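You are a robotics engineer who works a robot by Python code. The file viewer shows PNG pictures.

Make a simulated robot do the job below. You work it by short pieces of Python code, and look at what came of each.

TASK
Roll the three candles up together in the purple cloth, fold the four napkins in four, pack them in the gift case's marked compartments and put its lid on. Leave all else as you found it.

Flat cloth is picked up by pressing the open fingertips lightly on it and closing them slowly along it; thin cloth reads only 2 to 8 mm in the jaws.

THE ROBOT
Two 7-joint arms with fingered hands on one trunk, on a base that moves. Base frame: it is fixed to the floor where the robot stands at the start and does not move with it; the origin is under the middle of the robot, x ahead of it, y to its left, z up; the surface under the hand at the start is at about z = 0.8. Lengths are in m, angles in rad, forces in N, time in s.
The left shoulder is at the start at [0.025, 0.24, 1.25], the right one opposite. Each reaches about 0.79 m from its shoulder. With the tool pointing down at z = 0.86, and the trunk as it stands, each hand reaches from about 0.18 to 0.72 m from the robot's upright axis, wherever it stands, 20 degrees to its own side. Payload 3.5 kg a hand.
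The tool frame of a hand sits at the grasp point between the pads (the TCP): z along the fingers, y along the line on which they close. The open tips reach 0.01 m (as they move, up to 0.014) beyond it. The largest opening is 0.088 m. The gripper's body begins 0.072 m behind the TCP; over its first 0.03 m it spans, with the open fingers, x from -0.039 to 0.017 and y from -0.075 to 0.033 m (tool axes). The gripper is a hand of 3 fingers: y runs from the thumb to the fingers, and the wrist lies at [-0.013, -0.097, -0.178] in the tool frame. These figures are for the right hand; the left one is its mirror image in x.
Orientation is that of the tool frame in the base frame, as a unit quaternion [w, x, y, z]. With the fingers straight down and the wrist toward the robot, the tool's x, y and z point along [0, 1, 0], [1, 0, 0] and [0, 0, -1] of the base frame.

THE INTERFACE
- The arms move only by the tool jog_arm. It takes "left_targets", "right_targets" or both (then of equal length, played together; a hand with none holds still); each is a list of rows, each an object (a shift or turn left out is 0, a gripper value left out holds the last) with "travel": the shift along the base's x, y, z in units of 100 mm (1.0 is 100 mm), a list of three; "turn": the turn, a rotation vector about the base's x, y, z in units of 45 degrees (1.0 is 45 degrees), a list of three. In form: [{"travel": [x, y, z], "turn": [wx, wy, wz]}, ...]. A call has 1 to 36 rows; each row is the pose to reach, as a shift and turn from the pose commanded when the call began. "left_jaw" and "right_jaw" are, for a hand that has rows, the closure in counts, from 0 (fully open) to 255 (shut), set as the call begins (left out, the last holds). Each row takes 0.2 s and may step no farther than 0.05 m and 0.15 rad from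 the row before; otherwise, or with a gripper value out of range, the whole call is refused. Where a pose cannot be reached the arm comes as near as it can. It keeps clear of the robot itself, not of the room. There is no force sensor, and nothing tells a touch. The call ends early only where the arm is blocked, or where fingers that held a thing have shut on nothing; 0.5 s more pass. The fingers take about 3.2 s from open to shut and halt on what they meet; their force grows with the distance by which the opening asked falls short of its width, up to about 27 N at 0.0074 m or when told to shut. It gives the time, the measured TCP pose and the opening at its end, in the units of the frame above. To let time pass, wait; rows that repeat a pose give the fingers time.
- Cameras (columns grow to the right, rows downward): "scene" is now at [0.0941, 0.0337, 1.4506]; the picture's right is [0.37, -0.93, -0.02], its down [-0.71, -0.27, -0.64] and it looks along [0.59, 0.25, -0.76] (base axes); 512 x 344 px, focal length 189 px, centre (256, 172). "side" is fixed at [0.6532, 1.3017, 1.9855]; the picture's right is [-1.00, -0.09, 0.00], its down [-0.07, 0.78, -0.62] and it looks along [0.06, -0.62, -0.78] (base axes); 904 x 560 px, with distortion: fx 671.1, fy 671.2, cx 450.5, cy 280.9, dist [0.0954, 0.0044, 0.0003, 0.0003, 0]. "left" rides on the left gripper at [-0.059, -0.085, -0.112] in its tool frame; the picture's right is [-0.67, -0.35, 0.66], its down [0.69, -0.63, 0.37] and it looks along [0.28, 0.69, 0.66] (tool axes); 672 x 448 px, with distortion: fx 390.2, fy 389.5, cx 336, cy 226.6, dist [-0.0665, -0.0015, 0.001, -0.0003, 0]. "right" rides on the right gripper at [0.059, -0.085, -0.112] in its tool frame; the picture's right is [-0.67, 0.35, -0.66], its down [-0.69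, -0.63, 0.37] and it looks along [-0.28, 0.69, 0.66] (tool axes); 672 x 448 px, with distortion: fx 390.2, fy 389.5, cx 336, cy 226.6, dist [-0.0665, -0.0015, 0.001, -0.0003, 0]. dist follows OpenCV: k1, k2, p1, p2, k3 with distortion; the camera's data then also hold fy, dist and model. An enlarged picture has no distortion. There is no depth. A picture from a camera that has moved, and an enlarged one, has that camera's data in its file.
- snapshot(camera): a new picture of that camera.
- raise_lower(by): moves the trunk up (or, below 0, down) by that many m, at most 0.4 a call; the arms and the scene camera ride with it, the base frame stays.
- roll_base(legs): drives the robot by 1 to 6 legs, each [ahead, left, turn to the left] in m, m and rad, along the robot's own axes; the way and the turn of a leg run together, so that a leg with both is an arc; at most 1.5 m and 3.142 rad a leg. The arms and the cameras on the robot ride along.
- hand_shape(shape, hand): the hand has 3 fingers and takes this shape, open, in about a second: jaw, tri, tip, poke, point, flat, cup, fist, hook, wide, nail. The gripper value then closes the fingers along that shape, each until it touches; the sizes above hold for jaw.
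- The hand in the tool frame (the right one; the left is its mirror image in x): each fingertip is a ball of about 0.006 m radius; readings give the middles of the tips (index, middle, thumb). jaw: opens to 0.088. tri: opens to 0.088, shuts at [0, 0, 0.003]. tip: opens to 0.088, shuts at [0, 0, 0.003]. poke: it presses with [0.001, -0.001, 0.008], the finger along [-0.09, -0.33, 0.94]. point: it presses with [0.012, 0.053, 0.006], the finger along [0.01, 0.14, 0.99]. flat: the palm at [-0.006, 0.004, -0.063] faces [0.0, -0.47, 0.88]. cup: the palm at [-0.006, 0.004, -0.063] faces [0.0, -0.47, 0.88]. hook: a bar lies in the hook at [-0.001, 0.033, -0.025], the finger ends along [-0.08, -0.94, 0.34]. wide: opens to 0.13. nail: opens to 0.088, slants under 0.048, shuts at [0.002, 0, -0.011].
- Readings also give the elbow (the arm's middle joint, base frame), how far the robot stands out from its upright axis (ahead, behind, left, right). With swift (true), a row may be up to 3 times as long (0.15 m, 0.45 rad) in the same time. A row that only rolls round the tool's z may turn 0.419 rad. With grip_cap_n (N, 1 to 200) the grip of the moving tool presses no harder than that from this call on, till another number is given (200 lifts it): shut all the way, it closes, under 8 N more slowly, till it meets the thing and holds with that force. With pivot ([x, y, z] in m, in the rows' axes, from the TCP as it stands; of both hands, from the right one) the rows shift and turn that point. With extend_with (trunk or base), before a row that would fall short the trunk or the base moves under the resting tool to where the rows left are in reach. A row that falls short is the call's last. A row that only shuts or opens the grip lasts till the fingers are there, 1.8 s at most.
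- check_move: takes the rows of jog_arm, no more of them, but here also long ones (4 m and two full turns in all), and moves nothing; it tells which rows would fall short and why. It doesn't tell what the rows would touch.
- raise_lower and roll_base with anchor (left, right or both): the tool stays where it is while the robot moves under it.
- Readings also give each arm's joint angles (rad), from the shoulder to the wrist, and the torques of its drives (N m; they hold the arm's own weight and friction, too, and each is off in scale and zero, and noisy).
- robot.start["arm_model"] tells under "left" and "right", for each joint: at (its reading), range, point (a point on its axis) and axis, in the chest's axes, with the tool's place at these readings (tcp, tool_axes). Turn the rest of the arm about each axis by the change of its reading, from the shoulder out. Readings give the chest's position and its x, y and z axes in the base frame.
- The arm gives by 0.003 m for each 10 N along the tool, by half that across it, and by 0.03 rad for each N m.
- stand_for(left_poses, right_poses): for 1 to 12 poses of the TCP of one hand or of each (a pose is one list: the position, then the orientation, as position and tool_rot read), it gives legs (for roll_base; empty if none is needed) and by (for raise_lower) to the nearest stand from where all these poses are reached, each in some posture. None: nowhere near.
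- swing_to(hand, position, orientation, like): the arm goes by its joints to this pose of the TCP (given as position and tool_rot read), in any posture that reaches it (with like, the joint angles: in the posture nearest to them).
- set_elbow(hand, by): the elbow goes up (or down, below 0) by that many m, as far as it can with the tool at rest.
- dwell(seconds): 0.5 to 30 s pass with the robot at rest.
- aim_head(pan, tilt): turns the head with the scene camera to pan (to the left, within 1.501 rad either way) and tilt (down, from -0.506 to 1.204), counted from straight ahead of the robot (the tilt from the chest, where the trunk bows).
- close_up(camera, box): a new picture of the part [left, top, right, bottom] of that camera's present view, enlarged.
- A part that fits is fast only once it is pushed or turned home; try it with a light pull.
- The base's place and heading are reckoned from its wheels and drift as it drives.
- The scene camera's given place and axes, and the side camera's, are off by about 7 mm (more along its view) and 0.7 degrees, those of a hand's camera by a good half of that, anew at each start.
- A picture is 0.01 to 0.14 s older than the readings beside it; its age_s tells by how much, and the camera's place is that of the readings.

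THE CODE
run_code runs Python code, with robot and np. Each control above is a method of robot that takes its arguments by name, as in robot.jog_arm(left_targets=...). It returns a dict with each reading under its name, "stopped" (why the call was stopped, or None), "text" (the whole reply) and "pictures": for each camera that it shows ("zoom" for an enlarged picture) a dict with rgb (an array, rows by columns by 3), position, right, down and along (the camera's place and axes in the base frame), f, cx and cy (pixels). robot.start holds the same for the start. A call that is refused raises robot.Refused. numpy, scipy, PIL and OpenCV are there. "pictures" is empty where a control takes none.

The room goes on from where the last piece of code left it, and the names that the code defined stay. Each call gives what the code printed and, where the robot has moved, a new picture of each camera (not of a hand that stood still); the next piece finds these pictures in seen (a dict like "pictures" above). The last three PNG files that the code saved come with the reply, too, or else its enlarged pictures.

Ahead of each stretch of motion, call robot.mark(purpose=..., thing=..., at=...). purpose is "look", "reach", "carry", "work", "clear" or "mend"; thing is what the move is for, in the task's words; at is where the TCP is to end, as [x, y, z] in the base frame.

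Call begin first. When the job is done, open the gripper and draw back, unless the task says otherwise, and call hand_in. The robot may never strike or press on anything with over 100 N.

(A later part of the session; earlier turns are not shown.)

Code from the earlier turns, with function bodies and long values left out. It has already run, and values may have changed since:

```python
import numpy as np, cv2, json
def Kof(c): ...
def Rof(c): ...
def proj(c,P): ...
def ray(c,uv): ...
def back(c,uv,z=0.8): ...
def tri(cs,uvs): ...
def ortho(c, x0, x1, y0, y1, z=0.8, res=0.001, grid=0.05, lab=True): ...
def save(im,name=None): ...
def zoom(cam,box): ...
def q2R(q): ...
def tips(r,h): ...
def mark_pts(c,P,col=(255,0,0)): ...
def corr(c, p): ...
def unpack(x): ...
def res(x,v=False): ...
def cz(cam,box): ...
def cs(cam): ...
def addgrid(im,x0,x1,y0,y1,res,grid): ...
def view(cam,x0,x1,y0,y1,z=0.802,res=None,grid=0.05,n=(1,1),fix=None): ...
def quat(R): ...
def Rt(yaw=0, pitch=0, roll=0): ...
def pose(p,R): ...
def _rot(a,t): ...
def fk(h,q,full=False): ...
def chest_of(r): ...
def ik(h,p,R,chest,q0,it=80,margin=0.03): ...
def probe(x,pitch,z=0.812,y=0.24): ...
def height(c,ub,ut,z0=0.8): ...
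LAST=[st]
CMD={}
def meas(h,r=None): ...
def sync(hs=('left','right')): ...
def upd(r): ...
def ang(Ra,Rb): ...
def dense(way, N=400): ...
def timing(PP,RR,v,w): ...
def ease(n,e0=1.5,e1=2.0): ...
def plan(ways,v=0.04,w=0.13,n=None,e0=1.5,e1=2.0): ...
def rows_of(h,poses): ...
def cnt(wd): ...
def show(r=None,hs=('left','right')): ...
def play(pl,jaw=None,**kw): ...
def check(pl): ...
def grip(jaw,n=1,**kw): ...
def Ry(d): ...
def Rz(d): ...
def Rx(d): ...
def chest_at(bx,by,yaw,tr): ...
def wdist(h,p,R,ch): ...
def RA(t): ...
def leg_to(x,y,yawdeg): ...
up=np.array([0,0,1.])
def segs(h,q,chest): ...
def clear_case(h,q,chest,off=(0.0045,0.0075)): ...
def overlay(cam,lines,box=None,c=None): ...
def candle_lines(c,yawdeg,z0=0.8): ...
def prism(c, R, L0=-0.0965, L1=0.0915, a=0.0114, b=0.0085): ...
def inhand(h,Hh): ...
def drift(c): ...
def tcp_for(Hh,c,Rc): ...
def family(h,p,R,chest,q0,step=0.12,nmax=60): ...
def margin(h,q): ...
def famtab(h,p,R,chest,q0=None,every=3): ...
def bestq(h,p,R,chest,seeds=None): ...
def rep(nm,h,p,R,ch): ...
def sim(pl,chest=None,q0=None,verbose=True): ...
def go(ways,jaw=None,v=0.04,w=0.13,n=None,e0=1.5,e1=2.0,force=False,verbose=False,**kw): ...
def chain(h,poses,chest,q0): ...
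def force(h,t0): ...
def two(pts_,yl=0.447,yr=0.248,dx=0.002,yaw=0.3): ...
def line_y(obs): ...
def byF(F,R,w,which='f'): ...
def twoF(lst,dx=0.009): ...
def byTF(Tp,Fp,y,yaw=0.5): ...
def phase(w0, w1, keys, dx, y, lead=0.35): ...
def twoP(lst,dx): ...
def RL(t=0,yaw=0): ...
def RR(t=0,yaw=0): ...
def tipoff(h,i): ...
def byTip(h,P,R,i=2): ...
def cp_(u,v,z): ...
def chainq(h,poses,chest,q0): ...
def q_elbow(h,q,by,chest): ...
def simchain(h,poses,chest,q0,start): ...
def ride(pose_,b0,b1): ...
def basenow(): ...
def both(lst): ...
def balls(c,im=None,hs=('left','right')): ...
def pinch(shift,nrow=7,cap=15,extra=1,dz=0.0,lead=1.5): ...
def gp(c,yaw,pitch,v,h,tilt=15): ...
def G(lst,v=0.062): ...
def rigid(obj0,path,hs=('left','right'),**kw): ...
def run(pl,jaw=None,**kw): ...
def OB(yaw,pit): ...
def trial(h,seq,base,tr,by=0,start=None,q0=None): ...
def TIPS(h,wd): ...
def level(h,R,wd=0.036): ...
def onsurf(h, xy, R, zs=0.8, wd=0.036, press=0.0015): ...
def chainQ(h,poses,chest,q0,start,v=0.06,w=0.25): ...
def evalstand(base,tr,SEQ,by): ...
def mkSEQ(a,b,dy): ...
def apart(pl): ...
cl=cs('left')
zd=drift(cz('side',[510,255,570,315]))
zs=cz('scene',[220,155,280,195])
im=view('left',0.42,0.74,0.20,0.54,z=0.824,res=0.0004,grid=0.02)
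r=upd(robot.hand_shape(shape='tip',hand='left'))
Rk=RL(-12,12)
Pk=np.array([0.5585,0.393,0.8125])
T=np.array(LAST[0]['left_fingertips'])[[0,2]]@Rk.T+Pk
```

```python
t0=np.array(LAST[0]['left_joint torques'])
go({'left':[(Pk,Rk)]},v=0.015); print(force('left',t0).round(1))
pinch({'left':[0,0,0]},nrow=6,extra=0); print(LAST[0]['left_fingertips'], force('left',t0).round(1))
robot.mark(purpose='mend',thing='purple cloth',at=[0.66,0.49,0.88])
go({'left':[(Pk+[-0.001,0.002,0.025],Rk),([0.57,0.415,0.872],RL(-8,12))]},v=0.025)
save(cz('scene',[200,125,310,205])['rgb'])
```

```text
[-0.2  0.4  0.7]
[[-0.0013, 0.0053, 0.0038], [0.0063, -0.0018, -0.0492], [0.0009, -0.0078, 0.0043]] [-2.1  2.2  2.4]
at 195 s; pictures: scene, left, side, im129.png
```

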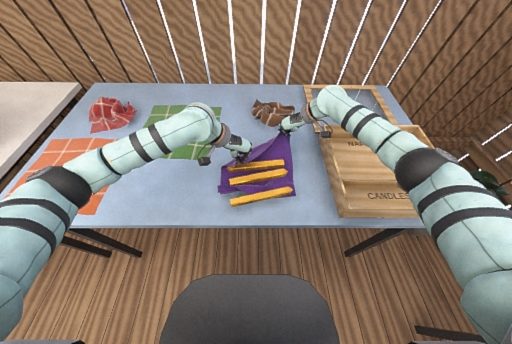

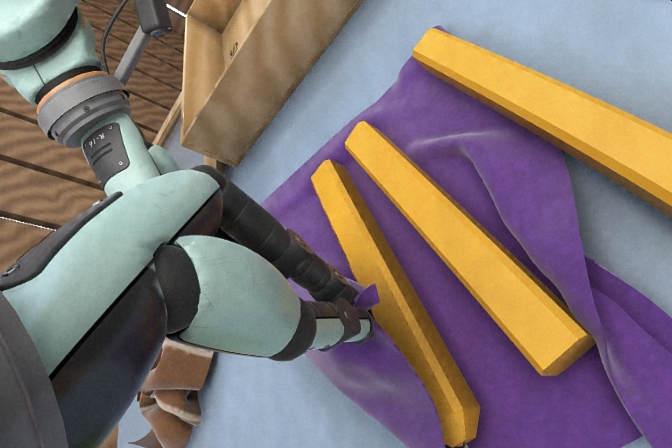

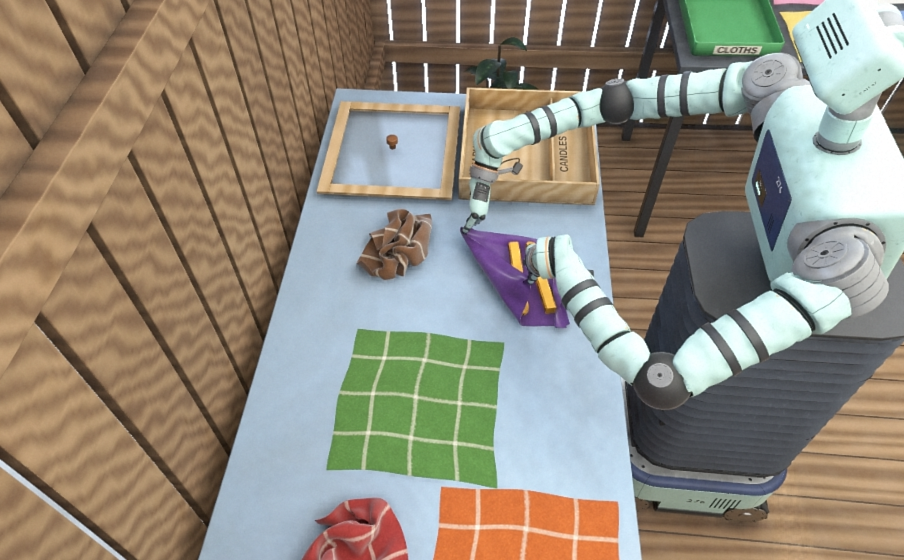

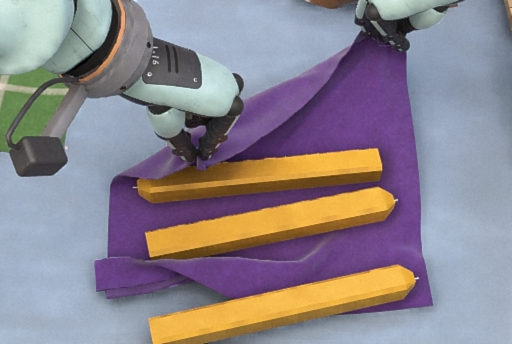

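```python
Re=Rz(8)@Rx(-10)@RL(6,0); print(Re[:,2].round(2))
go({'left':[([0.595,0.455,0.895],RL(-4,12)),([0.635,0.485,0.895],Rz(10)@Rx(-6)@RL(2,0)),([0.67,0.493,0.868],Re)]},v=0.03,verbose=True)
show()
save(cz('scene',[200,115,310,195])['rgb'])
save(cz('side',[450,215,610,345])['rgb'])
```

```text
[-0.08 -0.19 -0.98]
left OK rows 7 worst 0.0002 q [ 1.2   0.49 -0.71  0.67  2.26 -1.56 -0.82] elbow [0.403 0.675 1.059] arm to case/table [0.441 0.224] limit 5 0.6 step 0.27
left p [0.6701 0.4931 0.8676] err mm [ 0.1  0.1 -0.4] ang 0.3 w 0.0 elb [0.399, 0.679, 1.058] q [1.192, 0.497, -0.695, 0.703, 2.241, -1.56, -0.798]
right p [0.7103 0.2579 0.8498] err mm [ 0.3 -0.1 -0.2] ang 0.2 w 0.0 elb [0.4, 0.05, 1.061] q [1.183, 0.59, -0.911, 0.925, 1.988, -1.14, -1.063]
t 197.7 base [0.0607, 0.3733, 0.009] chest [0.0734, 0.3729, 1.1609] [0.9915, 0.0099, -0.1295] trunk [-0.237, 0.217]
at 198 s; pictures: scene, left, side, im130.png, im131.png
```

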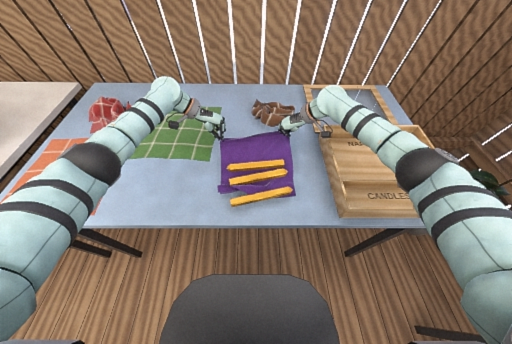

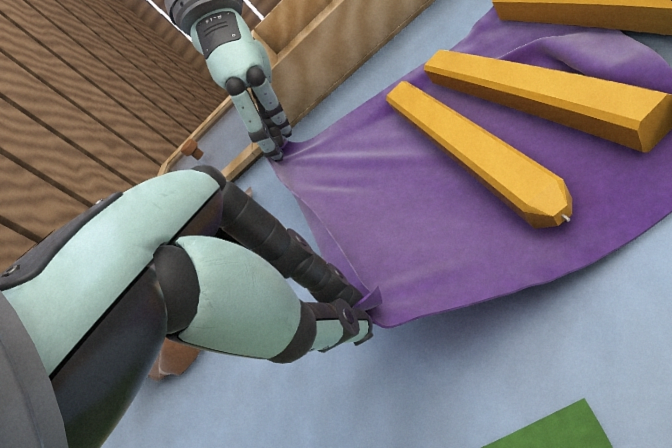

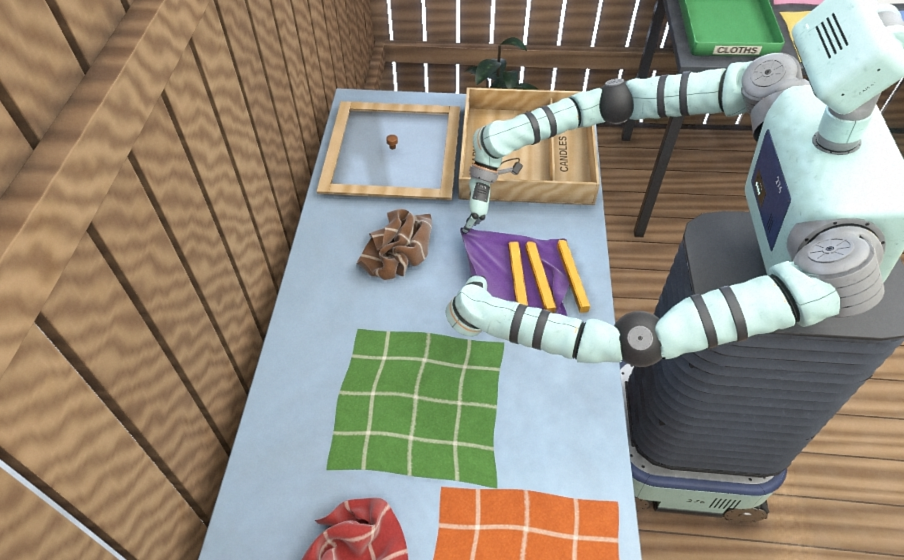

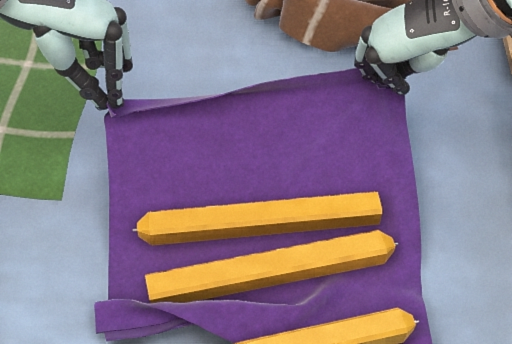

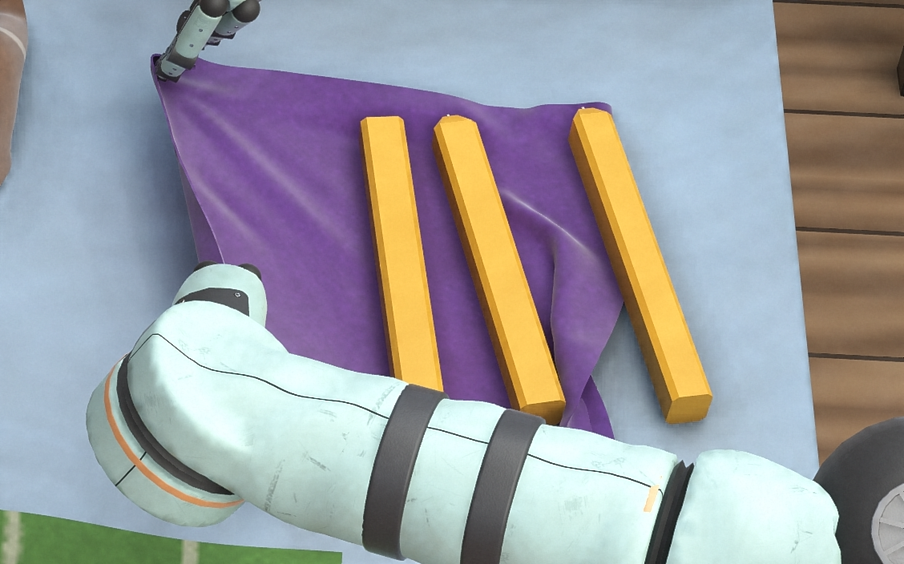

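```python
ch=chest_of(LAST[0])
for ln,x in [(12,0.668),(15,0.665),(18,0.66)]:
    r=chainQ('left',[([x,0.493,0.868],Rz(8)@Rx(-10)@RL(ln,0))],ch,LAST[0]['left_joint angles'],CMD['left']); print(ln,x,round(r['worst'],4),round(r['mg'],2),r['j'],r['q'].round(2))
```

```text
12 0.668 0.0002 0.28 4 [ 1.33  0.37 -0.68  0.31  2.34 -1.74 -0.87]
15 0.665 0.0046 0.16 4 [ 1.37  0.34 -0.71  0.19  2.41 -1.8  -0.88]
18 0.66 0.0083 0.16 4 [ 1.37  0.34 -0.76  0.19  2.48 -1.84 -0.83]
at 198 s; pictures: none, as the robot has not moved
```

```python
robot.mark(purpose='clear',thing='purple cloth',at=[0.60,0.49,0.91])
grip({'left':0.03,'right':0.036},n=2)
print(LAST[0]['left_fingertips'],LAST[0]['right_fingertips'])
save(cz('scene',[200,115,310,195])['rgb'])
```

```text
[[-0.0003, 0.0207, 0.003], [0.0071, -0.0036, -0.0389], [0.0005, -0.0217, 0.0015]] [[0.0052, 0.0243, 0.0027], [-0.0096, 0.0239, 0.0025], [-0.0001, -0.0246, 0.0019]]
at 199 s; pictures: scene, right, left, side, im132.png
```

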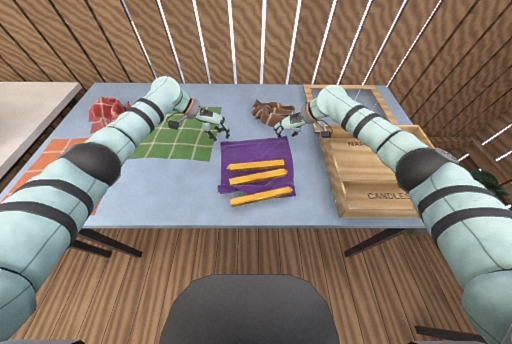

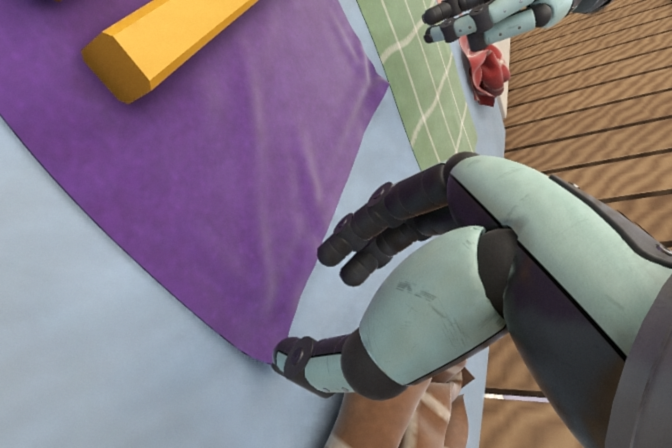

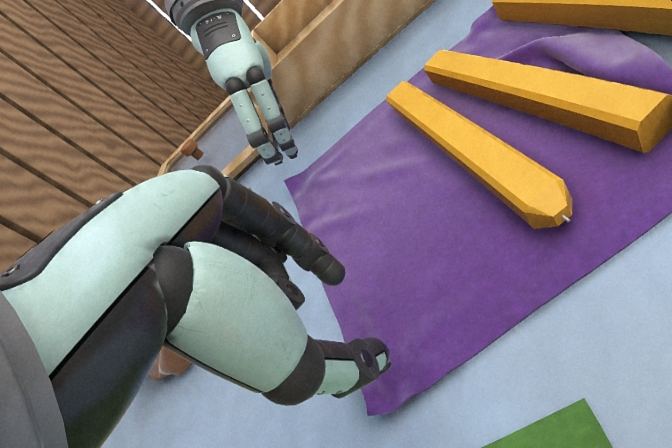

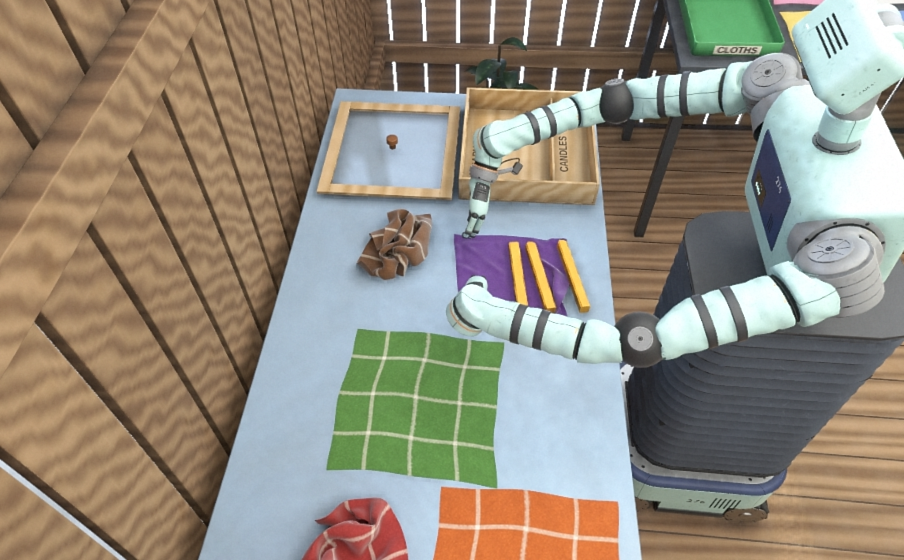

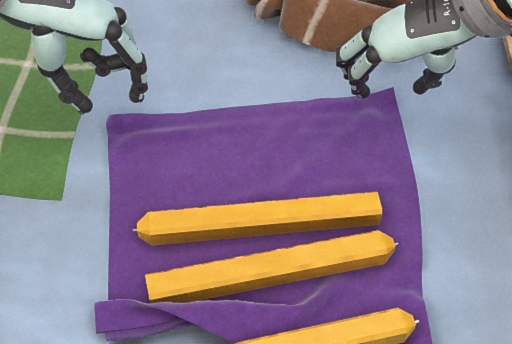

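```python
im=view('scene',0.42,0.76,0.20,0.54,z=0.802,res=0.0004,grid=0.02); save(im)
im=view('scene',0.42,0.76,0.20,0.54,z=0.824,res=0.0004,grid=0.02); save(im)
im=view('left',0.42,0.76,0.20,0.54,z=0.824,res=0.0004,grid=0.02); save(im)
```

```text
at 199 s; pictures: im133.png, im134.png, im135.png
```

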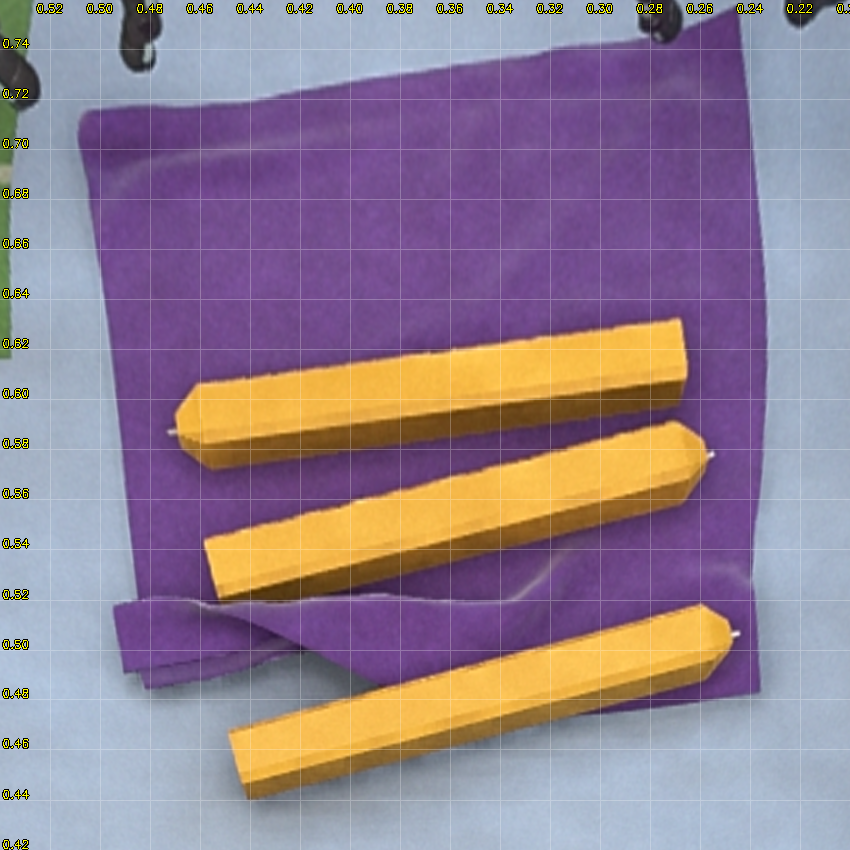

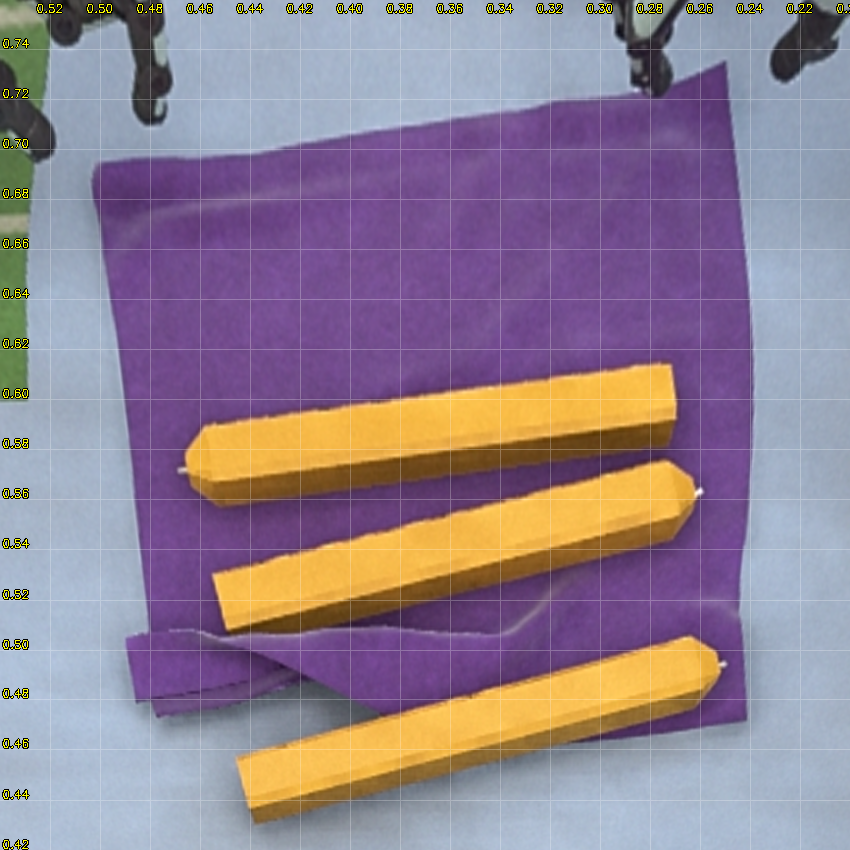

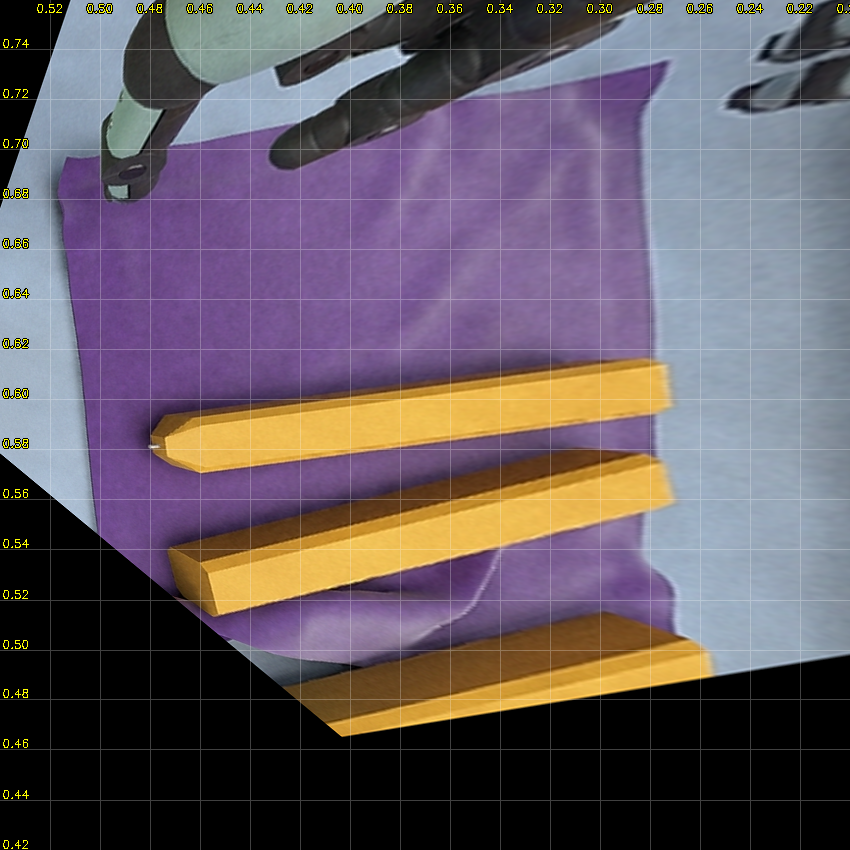

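```python
Rc=Rt(13.6,0,0); Pc=np.array([0.5435,0.358,0.820])
ways={'right':[([0.68,0.27,0.885],RR(-15,-10)),([0.57,0.33,0.88],Rt(28,0,0)),(Pc+up*0.03,Rc)],
      'left':[([0.64,0.51,0.895],RL(-3,8)),([0.52,0.535,0.895],RL(-20,8)),([0.485,0.535,0.885],RL(-25,8))]}
pl=plan(ways); sim(pl); print(apart(pl))
robot.mark(purpose='mend',thing='candle',at=[float(v) for v in Pc])
run(pl,{'right':0.034}); show()
def cand(c,yaw,z=0.8243):
    d=Rz(yaw)@[0,1,0]; n=Rz(yaw)@[1,0,0]; c=np.array([c[0],c[1],z])
    return [c+d*0.097+n*0.0085,c-d*0.097+n*0.0085,c-d*0.097-n*0.0085,c+d*0.097-n*0.0085,c+d*0.097+n*0.0085]
save(overlay('right',[cand((0.5435,0.358),13.6),cand((0.591,0.369),7.4),cand((0.471,0.350),14,0.827)]))
save(overlay('left',[cand((0.5435,0.358),13.6),cand((0.591,0.369),7.4),cand((0.471,0.350),14,0.827)]))
```

```text
right OK rows 13 worst 0.0001 q [ 1.14  0.6  -1.21  1.87  1.   -1.62  1.77] elbow [0.392 0.042 1.04 ] arm to case/table [0.169 0.228] limit 4 0.63 step 0.31
left OK rows 13 worst 0.0 q [ 0.59  1.1  -0.68  2.24  1.3  -1.06 -0.2 ] elbow [0.246 0.858 1.038] arm to case/table [0.53 0.23] limit 4 0.27 step 0.18
arms apart 0.135
[0.163 0.155 0.151 0.148 0.15  0.153 0.158 0.162 0.166 0.169 0.14  0.117 0.109]
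right OK rows 13 worst 0.0001 q [ 1.14  0.6  -1.21  1.87  1.   -1.62  1.77] elbow [0.392 0.042 1.04 ] arm to case/table [0.169 0.228] limit 4 0.63 step 0.31
left OK rows 13 worst 0.0 q [ 0.59  1.1  -0.68  2.24  1.3  -1.06 -0.2 ] elbow [0.246 0.858 1.038] arm to case/table [0.53 0.23] limit 4 0.27 step 0.18
arms apart 0.135
left p [0.485  0.5354 0.8853] err mm [0.  0.4 0.3] ang 0.3 w 0.032 elb [0.244, 0.859, 1.037] q [0.595, 1.1, -0.674, 2.244, 1.314, -1.077, -0.195]
right p [0.5431 0.3577 0.8504] err mm [-0.4 -0.3  0.4] ang 0.1 w 0.0342 elb [0.388, 0.042, 1.038] q [1.124, 0.607, -1.194, 1.88, 1.011, -1.639, 1.756]
t 202.8 base [0.0607, 0.3733, 0.009] chest [0.0721, 0.3738, 1.1602] [0.9916, 0.0098, -0.1291] trunk [-0.237, 0.217]
at 203 s; pictures: scene, right, left, side, im136.png, im137.png
```

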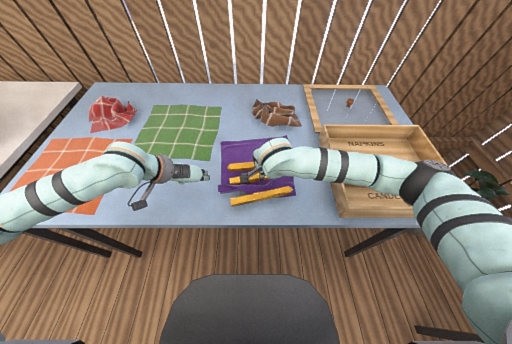

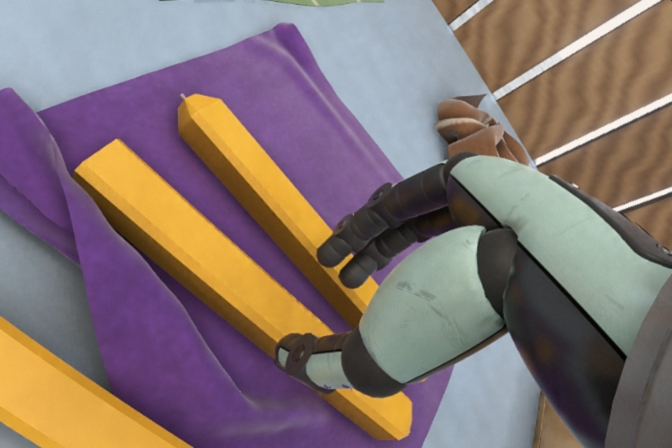

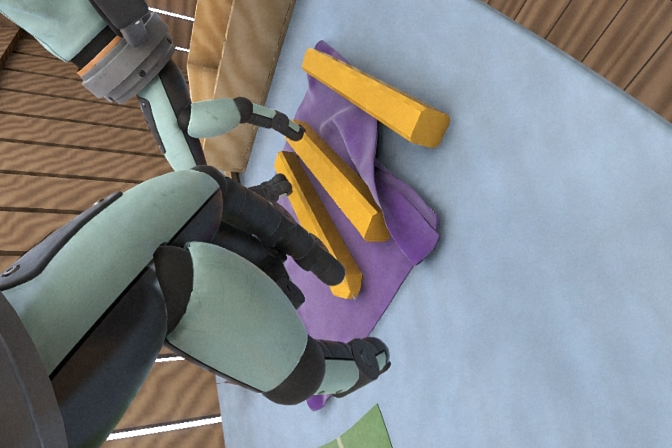

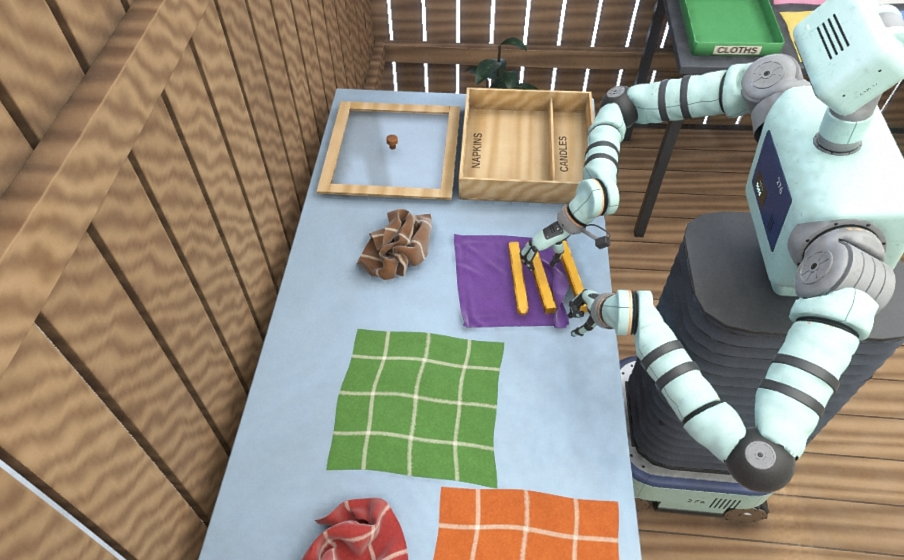

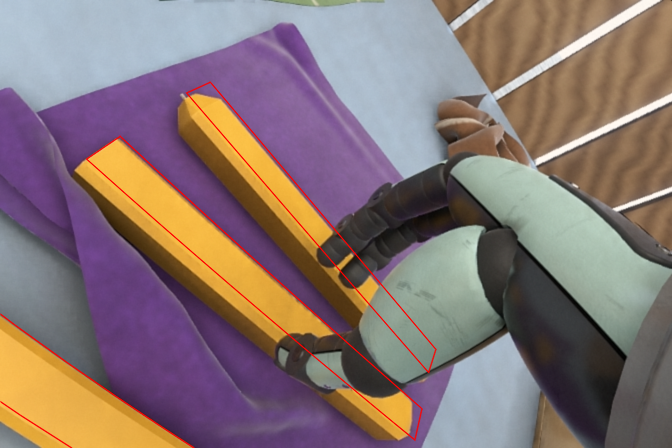

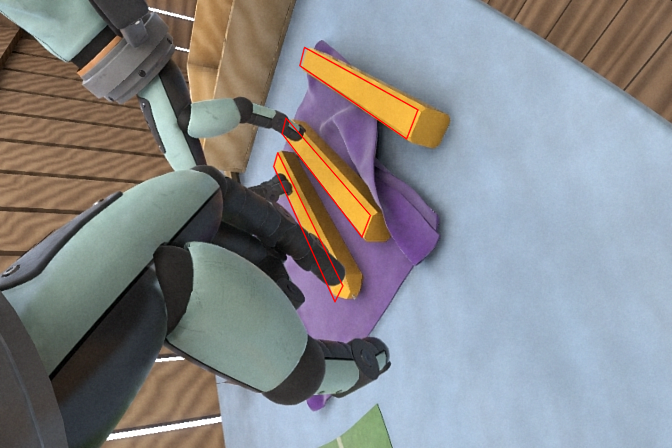

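```python
Pc=np.array([0.543,0.359,0.8195])
go({'right':[(Pc,Rc)]},v=0.02)
grip({'right':0},n=1,grip_cap_n=12); print(LAST[0]['right_grip_width'],LAST[0]['right_fingertips'])
robot.mark(purpose='mend',thing='candle',at=[0.5425,0.361,0.82])
go({'right':[(Pc+[0,0,0.005],Rt(12.5)),([0.5425,0.361,0.8245],Rt(8)),([0.5425,0.361,0.820],Rt(7.4))]},v=0.008,w=0.04)
im=view('scene',0.42,0.76,0.20,0.54,z=0.824,res=0.0005,grid=0.02); 
save(overlay('right',[cand((0.5425,0.361),7.4),cand((0.591,0.369),7.4)]))
save(overlay('left',[cand((0.5425,0.361),7.4),cand((0.591,0.369),7.4)],box=[230,20,480,320]))
```

```text
0.018 [[0.0049, 0.0126, 0.003], [-0.0104, 0.0141, 0.0031], [0.0003, -0.0169, 0.0017]]
at 207 s; pictures: scene, right, side, im138.png, im139.png
```

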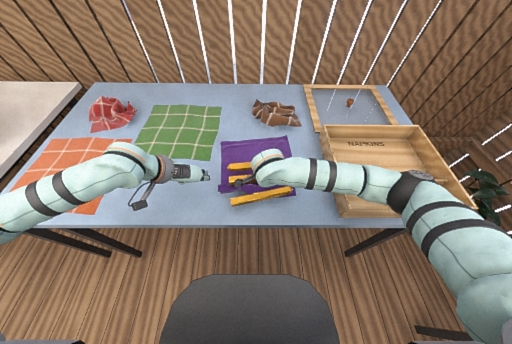

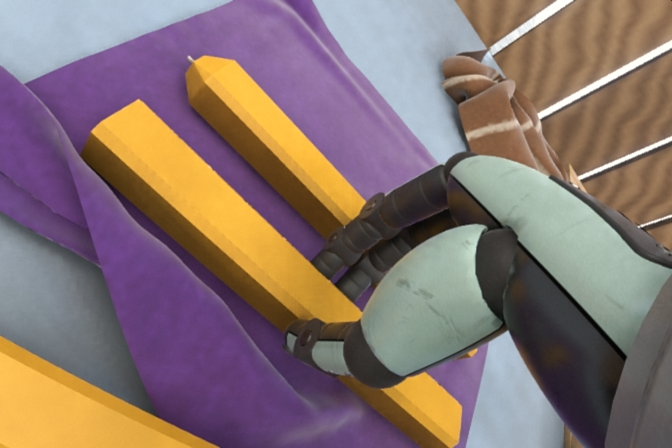

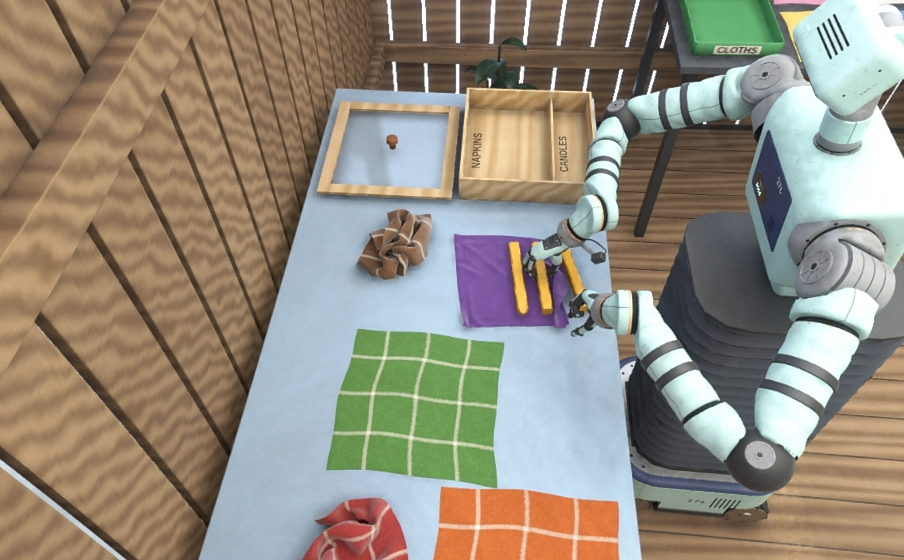

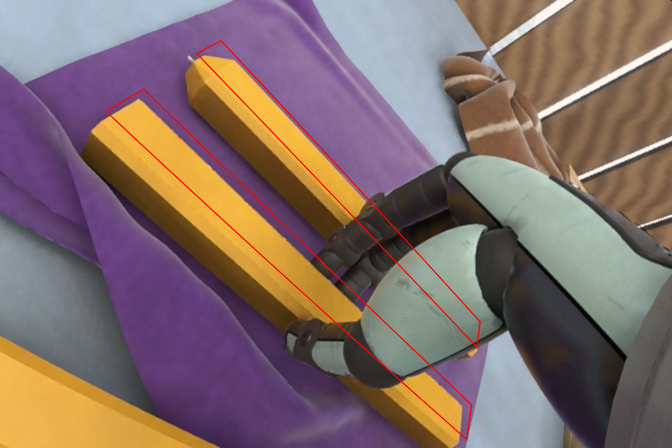

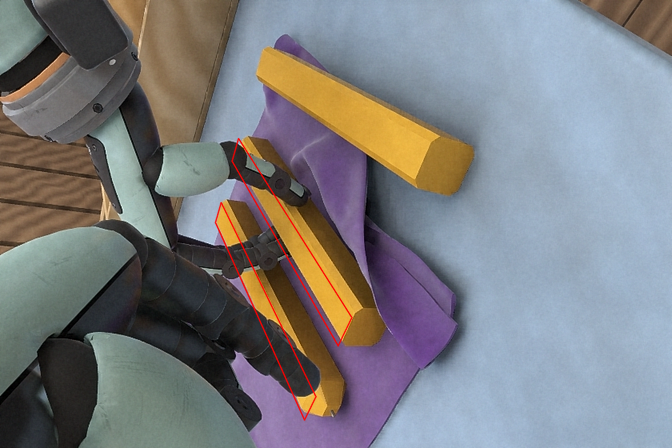

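```python
Pb=np.array([0.4715,0.349,0.8225]); Rb=Rt(14,-6,0)
grip({'right':0.034},n=1)
robot.mark(purpose='reach',thing='candle',at=[float(v) for v in Pb])
go({'right':[([0.541,0.361,0.842],Rt(7.4)),([0.505,0.355,0.856],Rt(11,-3)),(Pb+[0.002,0,0.022],Rb)]},v=0.025,verbose=True)
save(overlay('right',[cand((0.471,0.350),14,0.826),cand((0.5405,0.361),7.4)]))
im=view('side',0.42,0.76,0.20,0.54,z=0.824,res=0.0004,grid=0.02,fix=drift); save(im)
```

```text
right OK rows 6 worst 0.0001 q [ 1.06  0.62 -1.2   2.06  1.13 -1.84  1.9 ] elbow [0.377 0.032 1.022] arm to case/table [0.147 0.205] limit 4 0.45 step 0.08
at 210 s; pictures: scene, right, side, im140.png, im141.png
```

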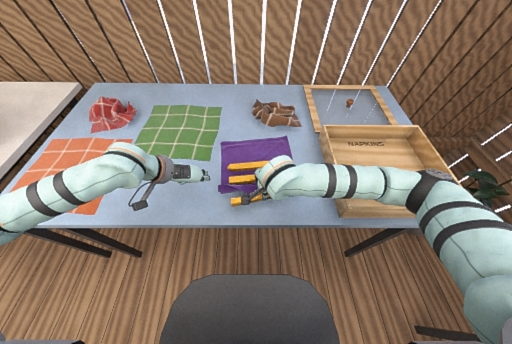

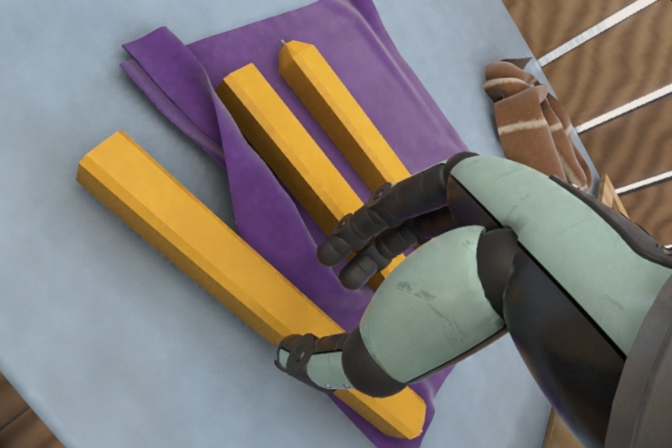

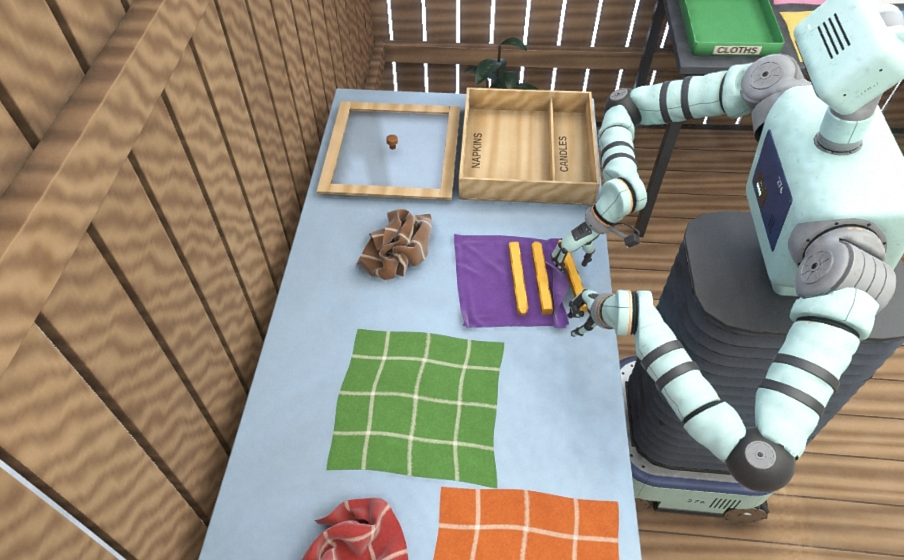

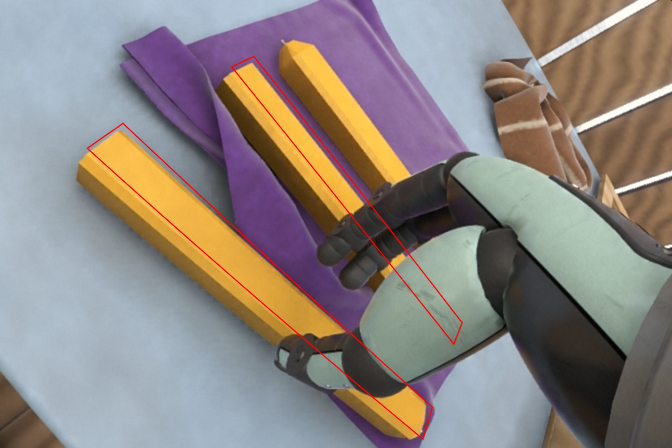

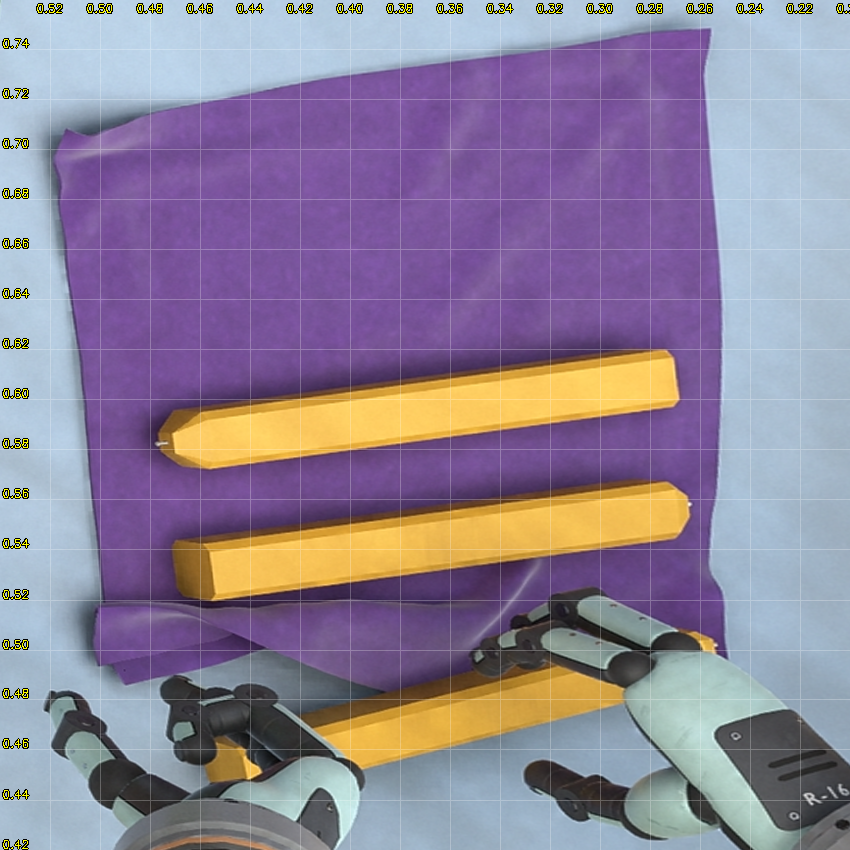

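```python
Pb=np.array([0.4715,0.348,0.8215])
go({'right':[(Pb,Rb)]},v=0.02)
grip({'right':0},n=1,grip_cap_n=12); print(LAST[0]['right_grip_width'],LAST[0]['right_fingertips'])
Ps=np.array([0.5672,0.3635,0.8365]); Rs=Rt(7.2,-6,0)
robot.mark(purpose='carry',thing='candle',at=[float(v) for v in Ps])
go({'right':[(Pb+[0,0,0.02],Rb),([0.50,0.353,0.862],Rt(12,-6)),([0.555,0.362,0.862],Rs),(Ps+up*0.014,Rs)]},v=0.025)
im=view('side',0.42,0.76,0.20,0.54,z=0.83,res=0.0004,grid=0.02,fix=drift); save(im)
save(cz('left',[230,20,480,320])['rgb'])
```

```text
0.0155 [[0.0046, 0.0129, 0.0038], [-0.0088, 0.0131, 0.003], [0.0005, -0.0161, 0.0027]]
at 214 s; pictures: scene, right, side, im142.png, im143.png
```

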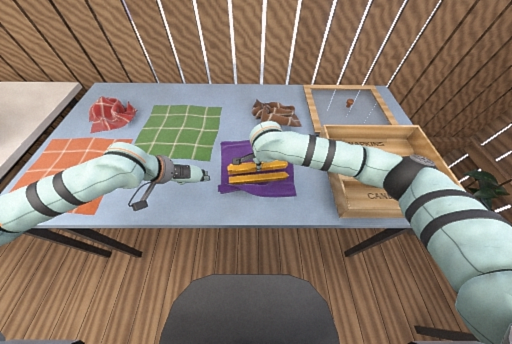

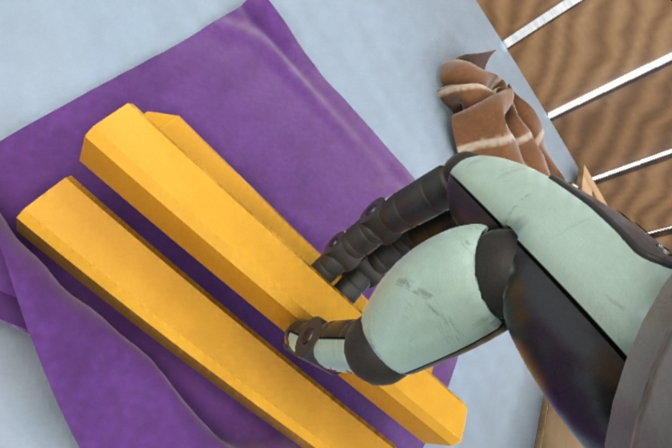

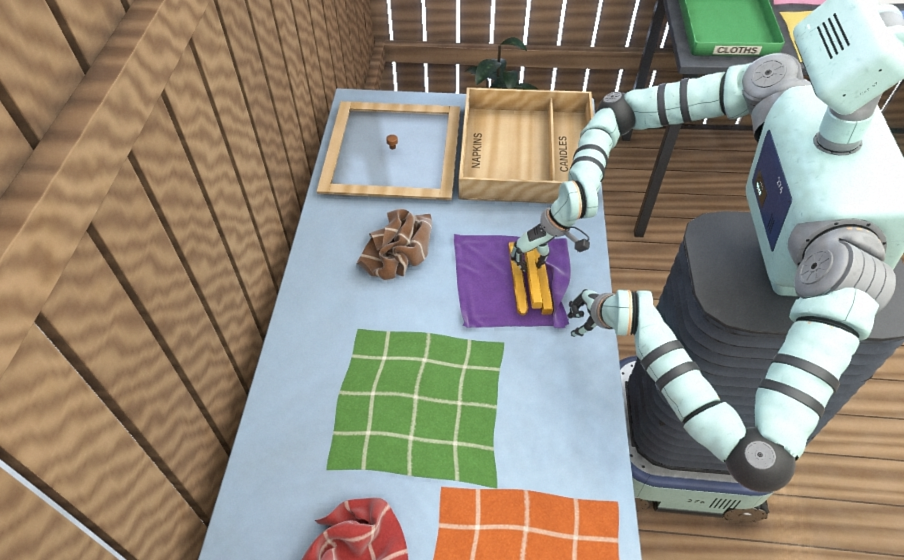

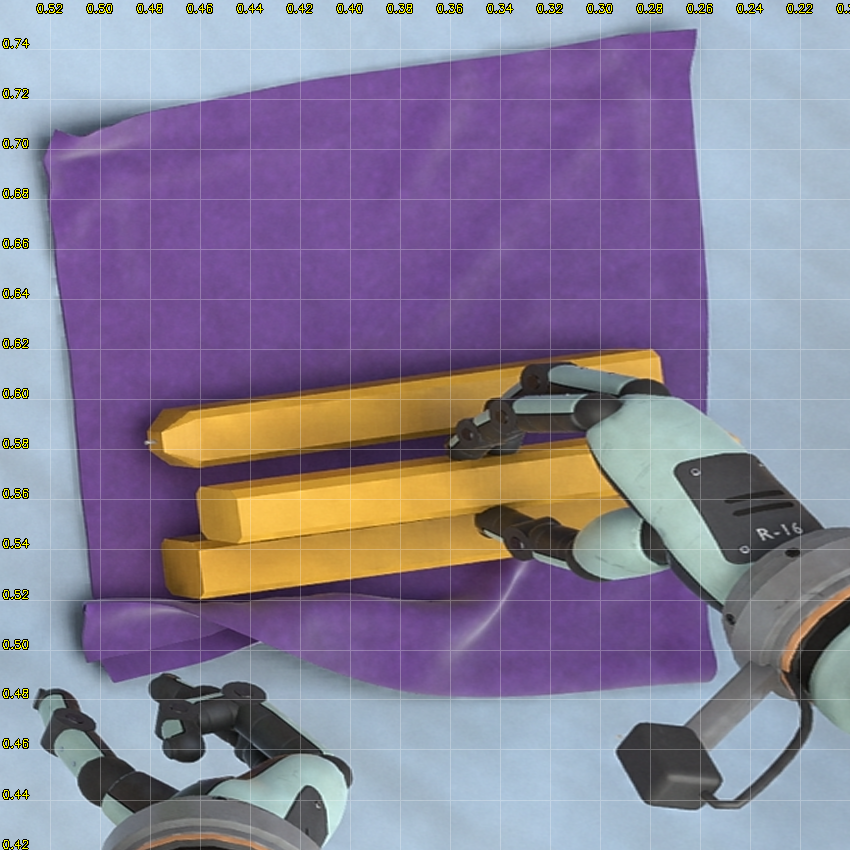

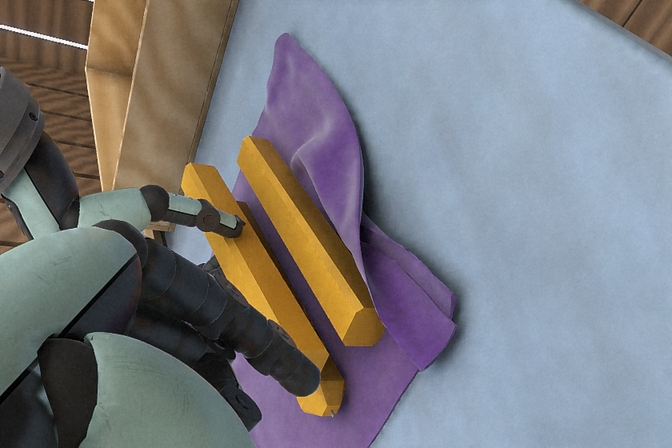

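```python
Ps=np.array([0.5708,0.3645,0.8365])
t0=np.array(LAST[0]['right_joint torques'])
go({'right':[(Ps+up*0.010,Rs),(Ps,Rs)]},v=0.012); print(force('right',t0).round(1))
robot.mark(purpose='clear',thing='candle',at=[0.55,0.33,0.88])
grip({'right':0.032},n=1)
im=view('side',0.42,0.76,0.20,0.54,z=0.824,res=0.0004,grid=0.02,fix=drift); save(im)
save(cz('left',[330,120,480,300])['rgb'])
```

```text
[-0.2 -0.3  0.2]
at 217 s; pictures: scene, right, side, im144.png, im145.png
```

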